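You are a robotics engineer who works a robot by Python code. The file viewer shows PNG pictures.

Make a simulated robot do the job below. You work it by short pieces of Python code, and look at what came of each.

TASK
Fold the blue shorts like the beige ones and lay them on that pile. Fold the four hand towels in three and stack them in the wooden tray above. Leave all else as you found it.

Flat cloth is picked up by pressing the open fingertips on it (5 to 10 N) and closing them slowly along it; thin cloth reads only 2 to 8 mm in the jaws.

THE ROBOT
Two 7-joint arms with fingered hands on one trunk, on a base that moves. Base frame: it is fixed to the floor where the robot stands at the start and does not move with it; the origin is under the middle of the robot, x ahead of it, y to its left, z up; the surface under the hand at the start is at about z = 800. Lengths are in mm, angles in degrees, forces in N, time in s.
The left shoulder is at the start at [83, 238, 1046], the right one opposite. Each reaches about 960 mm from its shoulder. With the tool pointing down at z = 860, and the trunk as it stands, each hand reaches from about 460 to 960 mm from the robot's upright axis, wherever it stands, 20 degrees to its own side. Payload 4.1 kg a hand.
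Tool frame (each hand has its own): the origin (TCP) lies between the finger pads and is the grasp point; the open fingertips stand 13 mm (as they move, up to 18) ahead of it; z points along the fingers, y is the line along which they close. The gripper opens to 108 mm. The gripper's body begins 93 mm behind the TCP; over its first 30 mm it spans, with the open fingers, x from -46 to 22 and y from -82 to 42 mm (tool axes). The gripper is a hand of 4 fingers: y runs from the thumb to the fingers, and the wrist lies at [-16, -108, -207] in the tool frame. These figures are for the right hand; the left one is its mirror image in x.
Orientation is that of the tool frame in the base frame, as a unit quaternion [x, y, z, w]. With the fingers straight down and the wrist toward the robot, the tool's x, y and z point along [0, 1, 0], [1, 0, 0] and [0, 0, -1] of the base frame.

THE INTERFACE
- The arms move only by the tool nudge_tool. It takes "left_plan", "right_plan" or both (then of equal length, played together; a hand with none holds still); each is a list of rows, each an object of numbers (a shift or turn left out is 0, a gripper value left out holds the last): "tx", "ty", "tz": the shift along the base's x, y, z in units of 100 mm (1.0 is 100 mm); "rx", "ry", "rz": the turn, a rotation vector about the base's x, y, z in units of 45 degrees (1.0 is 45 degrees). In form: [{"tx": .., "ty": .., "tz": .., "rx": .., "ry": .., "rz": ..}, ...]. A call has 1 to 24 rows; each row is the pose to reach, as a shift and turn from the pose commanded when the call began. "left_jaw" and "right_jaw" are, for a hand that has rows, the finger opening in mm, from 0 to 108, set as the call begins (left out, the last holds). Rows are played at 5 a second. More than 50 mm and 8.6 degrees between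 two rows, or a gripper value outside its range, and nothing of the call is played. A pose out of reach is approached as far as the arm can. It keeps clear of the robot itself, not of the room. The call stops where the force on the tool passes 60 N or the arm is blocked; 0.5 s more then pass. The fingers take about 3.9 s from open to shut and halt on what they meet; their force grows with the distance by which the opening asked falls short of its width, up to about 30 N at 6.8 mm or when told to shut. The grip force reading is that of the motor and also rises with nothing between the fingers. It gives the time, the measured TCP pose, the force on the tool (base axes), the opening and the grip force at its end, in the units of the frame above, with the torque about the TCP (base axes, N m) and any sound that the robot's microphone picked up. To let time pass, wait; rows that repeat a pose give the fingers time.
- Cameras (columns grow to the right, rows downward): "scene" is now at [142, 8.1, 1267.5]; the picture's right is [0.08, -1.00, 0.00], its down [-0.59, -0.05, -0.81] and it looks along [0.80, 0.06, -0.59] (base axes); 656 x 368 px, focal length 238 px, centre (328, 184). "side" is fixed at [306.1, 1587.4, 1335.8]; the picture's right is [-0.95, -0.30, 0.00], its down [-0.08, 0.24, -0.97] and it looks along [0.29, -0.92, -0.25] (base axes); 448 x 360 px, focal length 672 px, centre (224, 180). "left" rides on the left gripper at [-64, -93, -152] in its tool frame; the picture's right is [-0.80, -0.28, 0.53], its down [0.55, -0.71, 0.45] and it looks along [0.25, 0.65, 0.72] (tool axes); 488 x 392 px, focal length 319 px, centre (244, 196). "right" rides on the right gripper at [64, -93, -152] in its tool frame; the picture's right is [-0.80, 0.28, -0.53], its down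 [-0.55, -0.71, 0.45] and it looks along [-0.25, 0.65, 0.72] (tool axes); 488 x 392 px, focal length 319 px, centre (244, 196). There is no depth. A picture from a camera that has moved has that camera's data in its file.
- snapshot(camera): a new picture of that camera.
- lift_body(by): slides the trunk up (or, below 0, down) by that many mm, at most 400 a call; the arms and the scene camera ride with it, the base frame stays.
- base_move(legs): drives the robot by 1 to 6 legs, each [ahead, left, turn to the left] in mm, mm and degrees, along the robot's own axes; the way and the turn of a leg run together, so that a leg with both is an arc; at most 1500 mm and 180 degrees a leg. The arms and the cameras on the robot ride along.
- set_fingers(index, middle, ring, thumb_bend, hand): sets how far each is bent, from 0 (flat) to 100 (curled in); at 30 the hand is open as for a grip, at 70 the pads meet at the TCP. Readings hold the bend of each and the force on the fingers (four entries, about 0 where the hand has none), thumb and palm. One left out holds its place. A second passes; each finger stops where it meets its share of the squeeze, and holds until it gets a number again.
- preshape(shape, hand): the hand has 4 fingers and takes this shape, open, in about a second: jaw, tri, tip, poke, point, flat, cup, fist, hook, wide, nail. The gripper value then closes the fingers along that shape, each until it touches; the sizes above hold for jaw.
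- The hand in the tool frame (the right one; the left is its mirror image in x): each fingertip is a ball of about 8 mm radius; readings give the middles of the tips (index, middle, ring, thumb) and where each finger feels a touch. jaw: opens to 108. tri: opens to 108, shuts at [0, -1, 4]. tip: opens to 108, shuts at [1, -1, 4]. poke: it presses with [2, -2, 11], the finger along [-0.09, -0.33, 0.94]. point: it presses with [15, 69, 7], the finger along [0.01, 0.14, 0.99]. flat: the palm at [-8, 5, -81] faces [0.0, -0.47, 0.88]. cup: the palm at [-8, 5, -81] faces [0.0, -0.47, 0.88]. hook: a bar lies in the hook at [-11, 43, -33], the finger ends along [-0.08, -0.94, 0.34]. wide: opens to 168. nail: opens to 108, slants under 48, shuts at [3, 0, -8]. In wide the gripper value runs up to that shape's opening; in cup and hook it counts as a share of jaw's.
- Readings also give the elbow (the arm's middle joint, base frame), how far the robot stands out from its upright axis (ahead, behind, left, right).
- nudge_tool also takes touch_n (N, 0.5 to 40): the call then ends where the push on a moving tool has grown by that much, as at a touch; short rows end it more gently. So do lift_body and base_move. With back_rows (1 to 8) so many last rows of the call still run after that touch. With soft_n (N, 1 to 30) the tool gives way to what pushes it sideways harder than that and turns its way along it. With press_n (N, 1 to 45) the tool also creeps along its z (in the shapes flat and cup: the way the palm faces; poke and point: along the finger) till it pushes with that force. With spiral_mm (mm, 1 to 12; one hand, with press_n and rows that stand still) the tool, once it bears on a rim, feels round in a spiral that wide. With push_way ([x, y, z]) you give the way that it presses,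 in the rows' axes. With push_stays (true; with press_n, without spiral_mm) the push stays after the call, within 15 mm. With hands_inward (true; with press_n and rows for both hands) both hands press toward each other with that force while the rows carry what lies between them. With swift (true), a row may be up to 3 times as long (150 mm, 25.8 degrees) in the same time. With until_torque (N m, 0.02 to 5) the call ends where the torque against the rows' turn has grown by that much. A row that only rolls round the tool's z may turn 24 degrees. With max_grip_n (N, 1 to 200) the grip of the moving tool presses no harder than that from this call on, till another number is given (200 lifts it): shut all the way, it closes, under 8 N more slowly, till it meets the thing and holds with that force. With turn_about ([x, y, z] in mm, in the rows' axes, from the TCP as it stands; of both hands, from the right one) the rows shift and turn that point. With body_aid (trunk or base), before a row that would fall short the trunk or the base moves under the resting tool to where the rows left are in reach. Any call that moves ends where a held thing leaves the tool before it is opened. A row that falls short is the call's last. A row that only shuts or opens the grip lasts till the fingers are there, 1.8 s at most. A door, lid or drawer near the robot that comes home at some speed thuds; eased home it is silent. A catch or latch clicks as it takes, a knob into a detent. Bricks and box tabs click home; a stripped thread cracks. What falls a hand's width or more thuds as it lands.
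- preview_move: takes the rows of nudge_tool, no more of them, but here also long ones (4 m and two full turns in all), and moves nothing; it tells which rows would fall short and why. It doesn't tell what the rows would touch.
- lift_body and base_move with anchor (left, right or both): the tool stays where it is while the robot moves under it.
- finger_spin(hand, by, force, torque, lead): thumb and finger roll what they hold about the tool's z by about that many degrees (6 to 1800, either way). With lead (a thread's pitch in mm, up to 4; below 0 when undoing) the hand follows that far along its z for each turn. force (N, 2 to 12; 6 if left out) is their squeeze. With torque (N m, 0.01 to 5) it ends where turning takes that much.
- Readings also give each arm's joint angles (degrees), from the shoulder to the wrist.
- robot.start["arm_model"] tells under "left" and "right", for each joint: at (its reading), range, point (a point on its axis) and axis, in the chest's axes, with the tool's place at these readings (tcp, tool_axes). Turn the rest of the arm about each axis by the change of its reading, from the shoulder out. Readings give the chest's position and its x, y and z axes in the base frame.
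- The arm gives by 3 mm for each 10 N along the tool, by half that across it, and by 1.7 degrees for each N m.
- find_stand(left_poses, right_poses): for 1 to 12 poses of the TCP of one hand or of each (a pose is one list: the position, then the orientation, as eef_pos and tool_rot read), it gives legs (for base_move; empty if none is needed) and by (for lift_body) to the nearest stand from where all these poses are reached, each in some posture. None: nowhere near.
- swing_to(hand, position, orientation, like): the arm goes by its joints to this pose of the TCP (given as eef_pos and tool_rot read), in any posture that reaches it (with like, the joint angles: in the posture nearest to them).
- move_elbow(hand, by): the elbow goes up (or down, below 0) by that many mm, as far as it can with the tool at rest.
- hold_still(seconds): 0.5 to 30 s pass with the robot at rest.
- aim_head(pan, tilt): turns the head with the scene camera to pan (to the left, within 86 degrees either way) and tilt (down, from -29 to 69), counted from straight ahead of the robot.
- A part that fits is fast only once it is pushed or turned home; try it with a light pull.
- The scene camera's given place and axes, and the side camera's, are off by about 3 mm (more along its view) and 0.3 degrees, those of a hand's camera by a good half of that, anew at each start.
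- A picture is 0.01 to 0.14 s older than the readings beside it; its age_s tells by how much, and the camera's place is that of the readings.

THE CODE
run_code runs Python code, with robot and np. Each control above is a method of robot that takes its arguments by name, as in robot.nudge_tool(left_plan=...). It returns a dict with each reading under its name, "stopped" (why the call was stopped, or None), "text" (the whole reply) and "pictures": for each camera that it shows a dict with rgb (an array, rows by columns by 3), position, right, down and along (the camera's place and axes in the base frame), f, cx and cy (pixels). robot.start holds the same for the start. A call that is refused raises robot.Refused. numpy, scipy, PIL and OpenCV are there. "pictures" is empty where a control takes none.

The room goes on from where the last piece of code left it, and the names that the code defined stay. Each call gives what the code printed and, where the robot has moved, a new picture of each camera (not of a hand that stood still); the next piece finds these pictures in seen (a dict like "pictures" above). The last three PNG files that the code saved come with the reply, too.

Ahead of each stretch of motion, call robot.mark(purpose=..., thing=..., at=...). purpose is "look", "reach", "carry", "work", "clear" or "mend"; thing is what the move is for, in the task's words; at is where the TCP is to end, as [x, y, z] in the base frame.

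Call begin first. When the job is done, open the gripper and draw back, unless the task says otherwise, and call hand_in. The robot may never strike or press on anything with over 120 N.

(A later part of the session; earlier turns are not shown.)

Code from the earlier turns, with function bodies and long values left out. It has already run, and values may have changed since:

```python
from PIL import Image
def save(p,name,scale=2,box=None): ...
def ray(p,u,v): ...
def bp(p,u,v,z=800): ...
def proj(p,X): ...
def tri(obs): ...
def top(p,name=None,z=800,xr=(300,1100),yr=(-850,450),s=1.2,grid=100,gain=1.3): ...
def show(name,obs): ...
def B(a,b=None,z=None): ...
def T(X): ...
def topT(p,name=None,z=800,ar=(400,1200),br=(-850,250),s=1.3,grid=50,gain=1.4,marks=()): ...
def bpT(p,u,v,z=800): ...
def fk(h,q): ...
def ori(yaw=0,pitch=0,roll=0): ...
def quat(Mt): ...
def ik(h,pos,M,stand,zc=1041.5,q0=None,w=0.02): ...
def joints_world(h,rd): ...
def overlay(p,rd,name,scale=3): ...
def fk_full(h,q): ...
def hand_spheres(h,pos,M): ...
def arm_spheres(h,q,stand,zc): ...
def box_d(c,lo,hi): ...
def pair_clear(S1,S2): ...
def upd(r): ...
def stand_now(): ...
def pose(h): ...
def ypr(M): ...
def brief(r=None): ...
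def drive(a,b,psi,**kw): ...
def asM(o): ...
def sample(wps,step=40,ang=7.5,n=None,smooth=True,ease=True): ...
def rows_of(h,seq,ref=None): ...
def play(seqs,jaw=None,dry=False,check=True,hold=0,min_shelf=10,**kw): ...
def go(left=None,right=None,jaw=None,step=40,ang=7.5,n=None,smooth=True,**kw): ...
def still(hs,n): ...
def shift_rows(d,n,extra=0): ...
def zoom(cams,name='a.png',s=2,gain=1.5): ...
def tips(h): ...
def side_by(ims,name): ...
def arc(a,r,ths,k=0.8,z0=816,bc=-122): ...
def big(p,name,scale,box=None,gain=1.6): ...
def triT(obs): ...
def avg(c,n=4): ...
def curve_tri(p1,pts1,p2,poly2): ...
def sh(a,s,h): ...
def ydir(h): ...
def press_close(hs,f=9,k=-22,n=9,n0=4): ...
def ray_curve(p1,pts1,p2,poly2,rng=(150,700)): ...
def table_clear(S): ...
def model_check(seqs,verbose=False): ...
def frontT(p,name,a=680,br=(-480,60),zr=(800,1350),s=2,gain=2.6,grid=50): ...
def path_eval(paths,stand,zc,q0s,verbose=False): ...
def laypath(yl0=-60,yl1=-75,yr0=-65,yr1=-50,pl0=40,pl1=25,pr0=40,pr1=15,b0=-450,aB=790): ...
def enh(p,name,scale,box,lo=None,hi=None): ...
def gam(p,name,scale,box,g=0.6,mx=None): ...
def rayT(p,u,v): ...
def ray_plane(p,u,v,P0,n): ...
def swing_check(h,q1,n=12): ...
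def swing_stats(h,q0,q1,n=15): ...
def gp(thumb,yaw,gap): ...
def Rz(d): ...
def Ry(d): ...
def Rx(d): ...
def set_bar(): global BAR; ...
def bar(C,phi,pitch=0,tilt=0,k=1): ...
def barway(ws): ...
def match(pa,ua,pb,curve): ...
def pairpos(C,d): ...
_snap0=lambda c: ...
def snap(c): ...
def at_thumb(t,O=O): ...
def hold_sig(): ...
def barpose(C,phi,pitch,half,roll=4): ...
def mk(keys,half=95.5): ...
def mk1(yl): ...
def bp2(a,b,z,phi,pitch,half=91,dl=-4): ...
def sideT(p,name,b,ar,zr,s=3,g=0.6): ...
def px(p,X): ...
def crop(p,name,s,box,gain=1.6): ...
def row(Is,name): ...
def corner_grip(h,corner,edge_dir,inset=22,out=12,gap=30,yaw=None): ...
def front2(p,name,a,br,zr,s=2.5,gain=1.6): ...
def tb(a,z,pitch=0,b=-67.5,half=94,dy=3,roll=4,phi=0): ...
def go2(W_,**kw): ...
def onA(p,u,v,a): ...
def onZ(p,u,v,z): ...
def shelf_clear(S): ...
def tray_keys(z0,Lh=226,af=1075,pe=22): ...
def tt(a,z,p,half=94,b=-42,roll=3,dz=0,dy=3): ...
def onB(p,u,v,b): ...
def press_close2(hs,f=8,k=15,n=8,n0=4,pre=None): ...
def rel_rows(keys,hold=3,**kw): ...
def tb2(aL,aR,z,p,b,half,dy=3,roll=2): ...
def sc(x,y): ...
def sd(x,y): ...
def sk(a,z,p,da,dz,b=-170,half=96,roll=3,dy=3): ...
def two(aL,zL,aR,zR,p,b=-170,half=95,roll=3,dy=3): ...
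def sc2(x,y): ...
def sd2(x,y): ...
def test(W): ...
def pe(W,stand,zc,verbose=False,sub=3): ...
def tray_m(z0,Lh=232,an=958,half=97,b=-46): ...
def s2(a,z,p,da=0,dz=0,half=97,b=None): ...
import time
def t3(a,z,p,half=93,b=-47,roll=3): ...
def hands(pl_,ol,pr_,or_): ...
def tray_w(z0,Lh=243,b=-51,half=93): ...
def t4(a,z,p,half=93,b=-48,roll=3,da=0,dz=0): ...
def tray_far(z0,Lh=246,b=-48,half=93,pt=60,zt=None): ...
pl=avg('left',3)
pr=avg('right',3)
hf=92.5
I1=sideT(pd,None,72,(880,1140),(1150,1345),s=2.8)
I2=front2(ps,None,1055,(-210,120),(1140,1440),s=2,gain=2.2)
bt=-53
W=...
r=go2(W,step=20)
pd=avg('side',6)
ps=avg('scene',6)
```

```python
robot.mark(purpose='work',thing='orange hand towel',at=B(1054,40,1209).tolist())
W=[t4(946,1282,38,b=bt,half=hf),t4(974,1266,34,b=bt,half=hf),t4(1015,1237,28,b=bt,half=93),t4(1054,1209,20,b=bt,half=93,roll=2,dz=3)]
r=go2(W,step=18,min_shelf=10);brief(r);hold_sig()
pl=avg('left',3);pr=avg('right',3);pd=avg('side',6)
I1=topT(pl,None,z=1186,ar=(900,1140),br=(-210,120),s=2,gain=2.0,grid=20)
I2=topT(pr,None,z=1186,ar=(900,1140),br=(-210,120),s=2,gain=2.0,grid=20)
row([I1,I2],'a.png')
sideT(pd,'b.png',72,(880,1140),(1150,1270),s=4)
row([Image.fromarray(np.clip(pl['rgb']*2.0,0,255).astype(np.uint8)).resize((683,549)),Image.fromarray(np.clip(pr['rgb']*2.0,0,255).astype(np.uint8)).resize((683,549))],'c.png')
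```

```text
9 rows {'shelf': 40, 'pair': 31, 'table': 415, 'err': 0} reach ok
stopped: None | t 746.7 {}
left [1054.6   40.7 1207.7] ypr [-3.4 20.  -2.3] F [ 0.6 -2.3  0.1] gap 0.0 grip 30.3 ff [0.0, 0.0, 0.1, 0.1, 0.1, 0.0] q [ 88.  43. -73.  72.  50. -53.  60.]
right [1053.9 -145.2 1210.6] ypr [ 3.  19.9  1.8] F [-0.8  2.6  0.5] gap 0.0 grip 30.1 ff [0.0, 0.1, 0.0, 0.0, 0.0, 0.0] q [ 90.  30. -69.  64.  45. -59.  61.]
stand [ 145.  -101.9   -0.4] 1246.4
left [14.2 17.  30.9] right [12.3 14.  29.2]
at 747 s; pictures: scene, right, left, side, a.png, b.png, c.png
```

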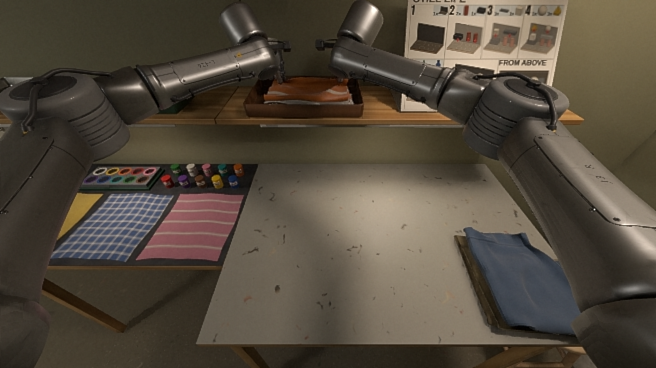

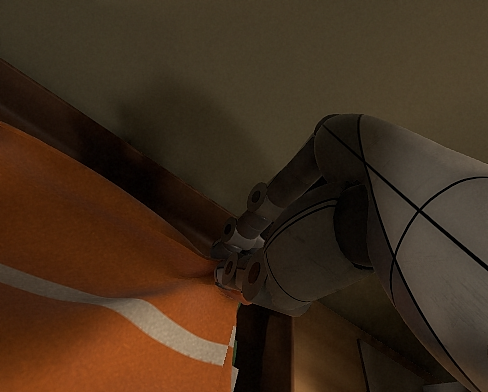

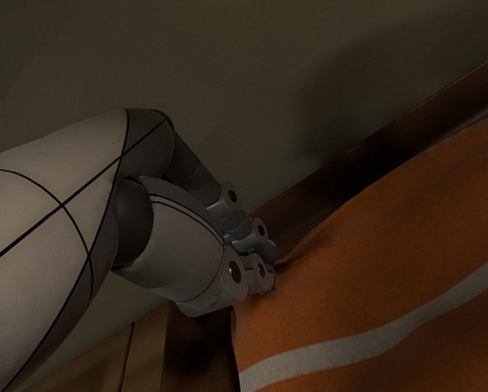

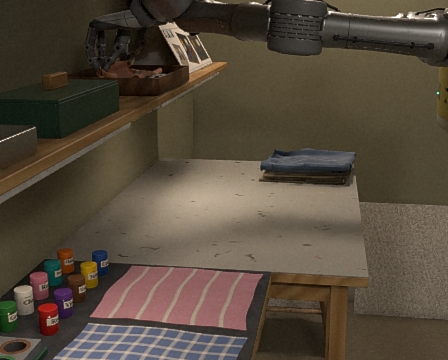

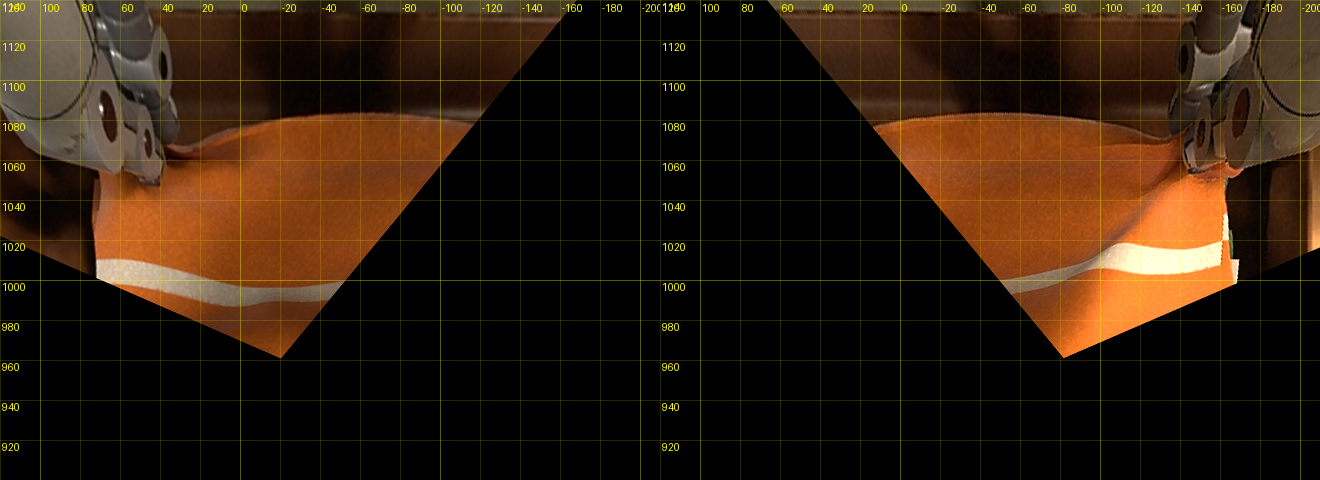

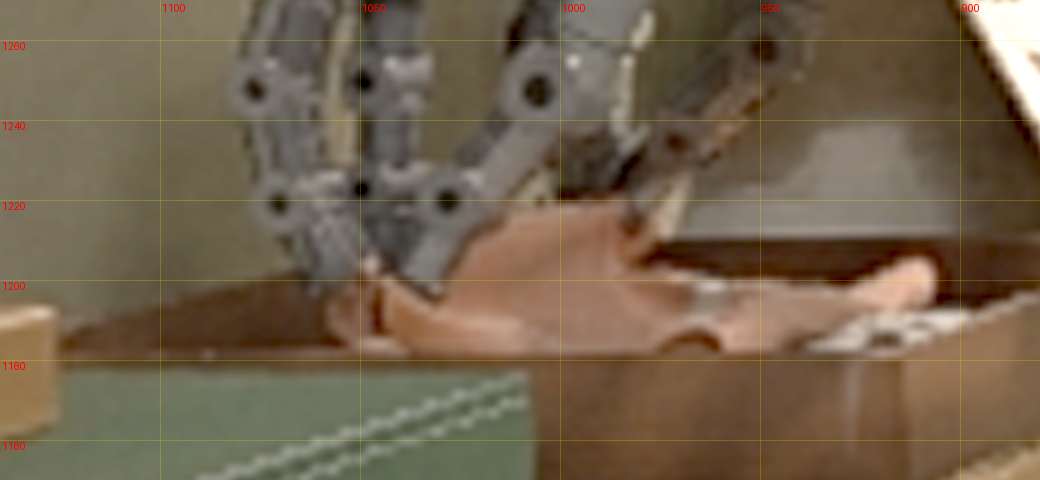

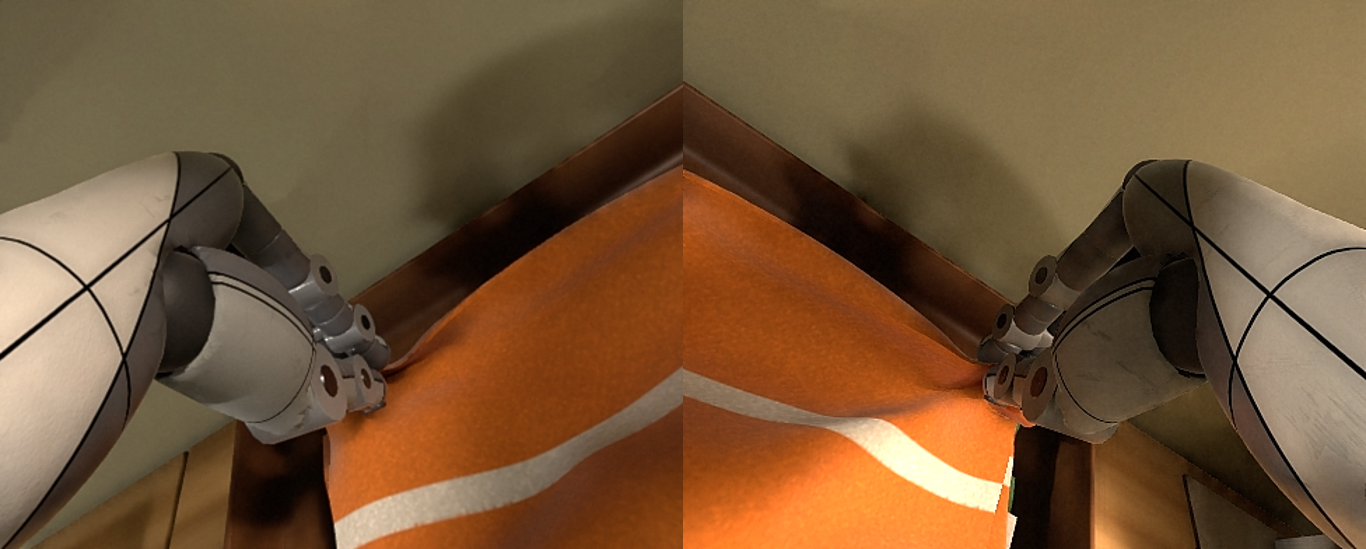

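```python
robot.mark(purpose='clear',thing='orange hand towel',at=B(930,57,1298).tolist())
s=sample({'left':[t4(1061,1209,17,b=bt,half=93,roll=2,dz=3)[0]],'right':[t4(1061,1209,17,b=bt,half=93,roll=2,dz=3)[1]]},n=4)
keys=[t4(1061,1209,17,b=bt,half=93,roll=2,dz=3),t4(1065,1234,18,b=bt,half=94),t4(1044,1268,19,b=bt,half=100),t4(990,1294,15,b=-50,half=106),t4(930,1298,13,b=-50,half=108)]
s2_=sample({'left':[k[0] for k in keys],'right':[k[1] for k in keys]},step=20)
seq={h:s[h]+s2_[h][1:] for h in s}
r=play(seq,jaw=28,min_shelf=10);brief(r)
ps=avg('scene',6);pd=avg('side',6);pl=avg('left',3);pr=avg('right',3)
sideT(pd,'b.png',-50,(900,1140),(1140,1240),s=5)
I1=topT(pl,None,z=1186,ar=(900,1140),br=(-210,120),s=2,gain=2.0,grid=20)
I2=topT(pr,None,z=1186,ar=(900,1140),br=(-210,120),s=2,gain=2.0,grid=20)
row([I1,I2],'a.png')
row([Image.fromarray(np.clip(pl['rgb']*2.0,0,255).astype(np.uint8)).resize((683,549)),Image.fromarray(np.clip(pr['rgb']*2.0,0,255).astype(np.uint8)).resize((683,549))],'c.png')
```

```text
13 rows {'shelf': 40, 'pair': 31, 'table': 422, 'err': 0} reach ok
stopped: None | t 750.5 {}
left [ 929.4   57.7 1298.9] ypr [-2.7 13.1 -2.9] F [ 1.5 -0.6  0.3] gap 28.8 grip 0.0 ff [0.0, 0.0, 0.0, 0.1, 0.0, 0.0] q [ 94.  57. -67.  96.  63. -72.  63.]
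right [ 929.5 -158.5 1299.6] ypr [ 3.  12.9  2.7] F [0.7 1.3 0.2] gap 28.6 grip 0.0 ff [0.0, 0.0, 0.1, 0.0, 0.1, 0.0] q [ 95.  42. -64.  90.  58. -79.  67.]
stand [ 145.  -101.9   -0.4] 1245.8
at 751 s; pictures: scene, right, left, side, b.png, a.png, c.png
```

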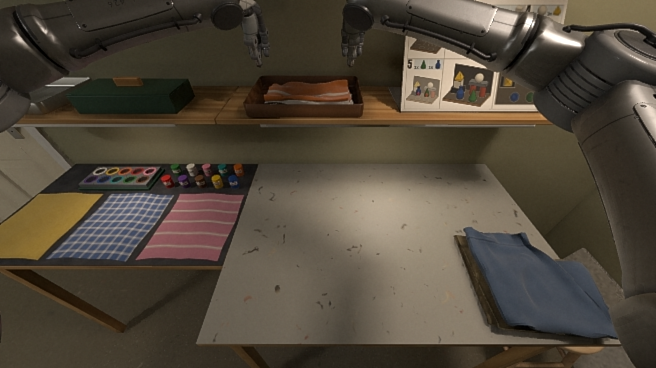

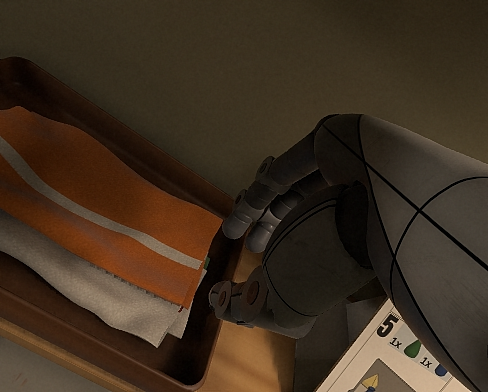

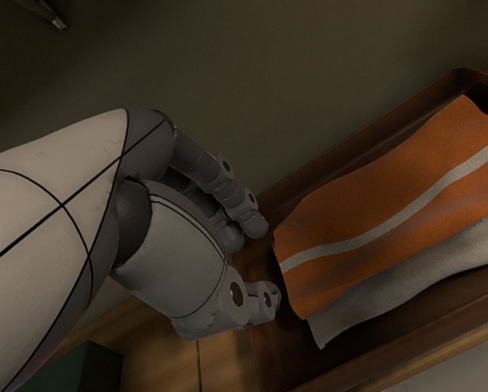

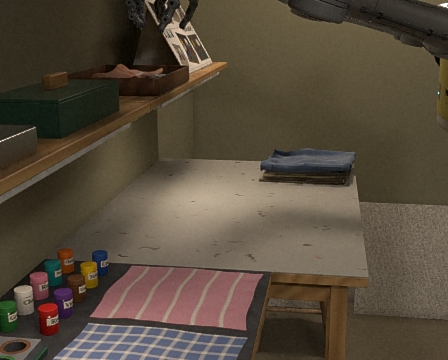

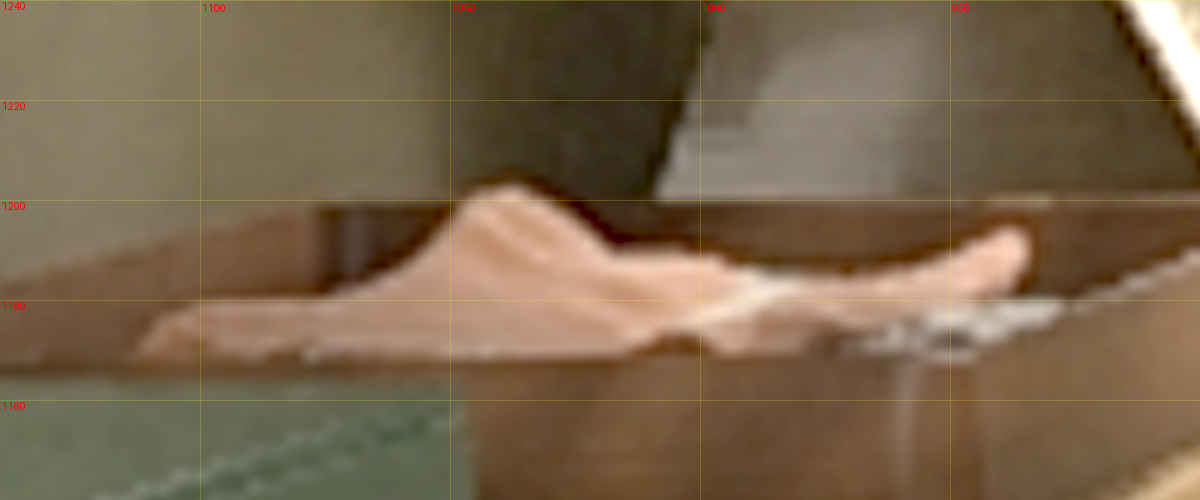

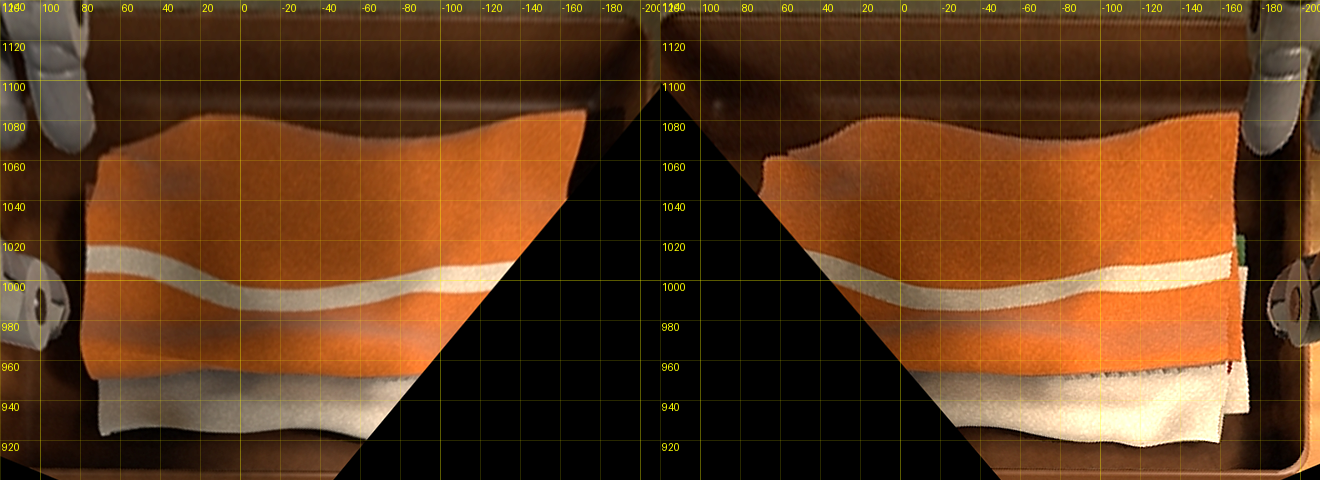

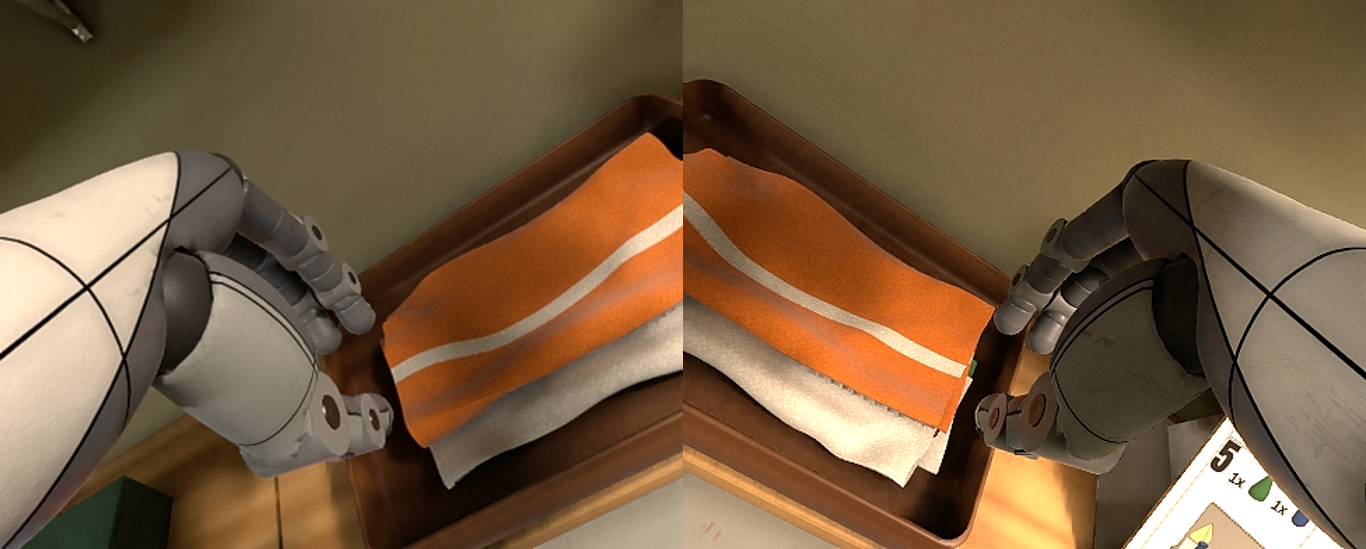

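```python
robot.mark(purpose='clear',thing='hand towels',at=B(720,60,1060).tolist())
W=[tb(850,1290,14,b=-56,half=115,roll=3),tb(790,1215,16,b=-70,half=130,roll=3),tb(750,1120,12,b=-88,half=150,roll=3),tb(725,1040,8,b=-100,half=165,roll=3)]
r=go2(W,step=36,jaw=90,min_shelf=20);brief(r)
ps=avg('scene',12);pd=avg('side',8)
Image.fromarray(np.clip(ps['rgb']*1.5,0,255).astype(np.uint8)).resize((1312,736),Image.BICUBIC).save('a.png')
crop(pd,'b.png',4,(60,40,400,200),1.7)
p0=robot.start['pictures']['side'];row([Image.fromarray(np.clip(p0['rgb']*1.4,0,255).astype(np.uint8)).resize((672,540)),Image.fromarray(np.clip(pd['rgb']*1.4,0,255).astype(np.uint8)).resize((672,540))],'c.png')
```

```text
11 rows {'shelf': 95, 'pair': 75, 'table': 328, 'err': 0} reach ok
stopped: None | t 753.8 {}
left [ 725.1   64.9 1040.1] ypr [-3.   8.2 -2.9] F [ 1.  -1.5  1.1] gap 92.4 grip 0.1 ff [0.0, 0.0, 0.1, 0.1, 0.0, 0.0] q [ 68.  68. -78. 139.  31. -76.  95.]
right [ 725.6 -265.4 1039. ] ypr [2.7 7.7 3.5] F [0.8 1.2 1.9] gap 89.9 grip 0.1 ff [0.1, 0.0, 0.0, 0.0, 0.1, 0.0] q [ 62.  64. -71. 138.  32. -79.  91.]
stand [ 145.  -101.9   -0.4] 1246.4
at 754 s; pictures: scene, right, left, side, a.png, b.png, c.png
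```

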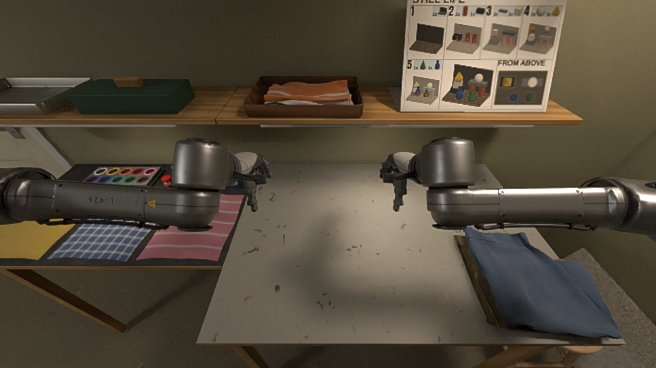

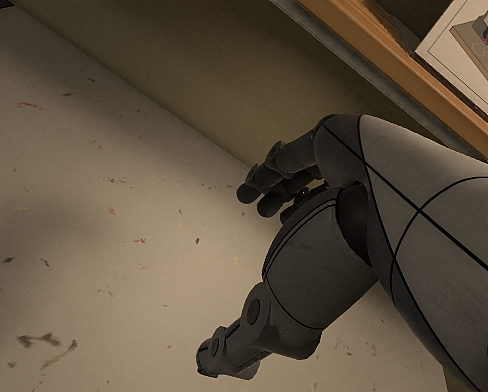

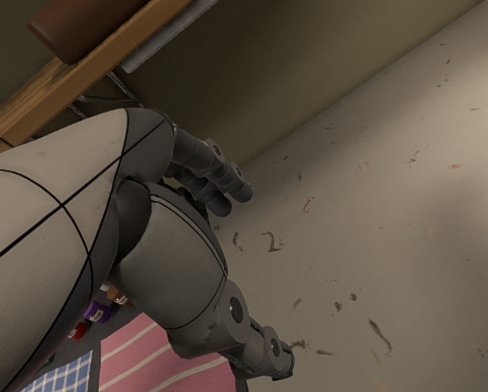

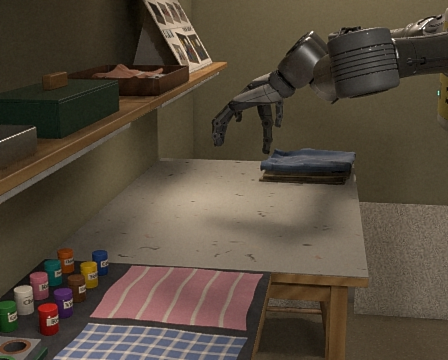

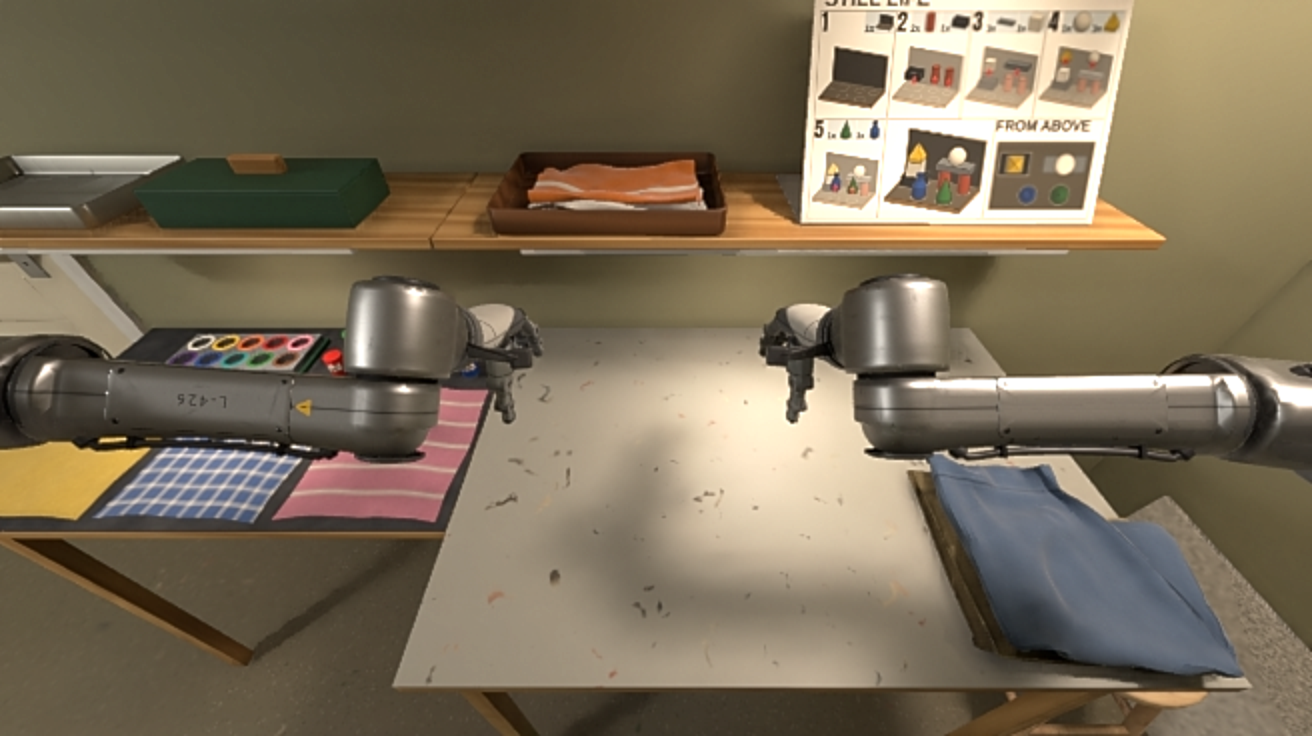

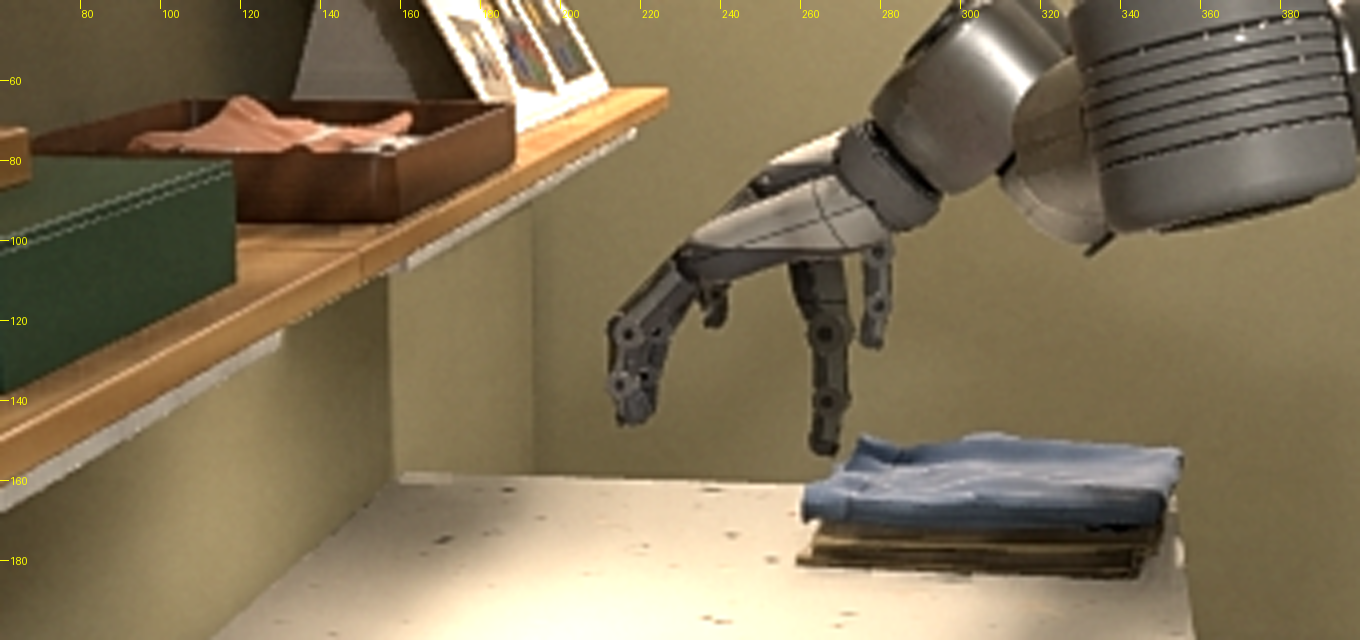

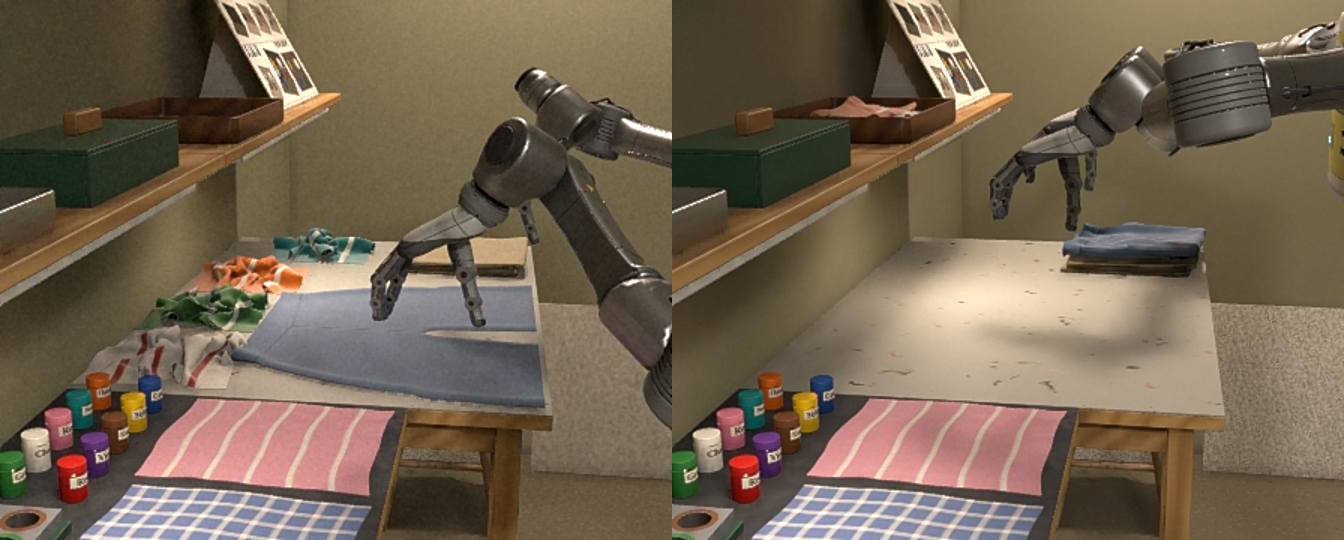

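Request:
hand_in()

```text
Handed in.
```

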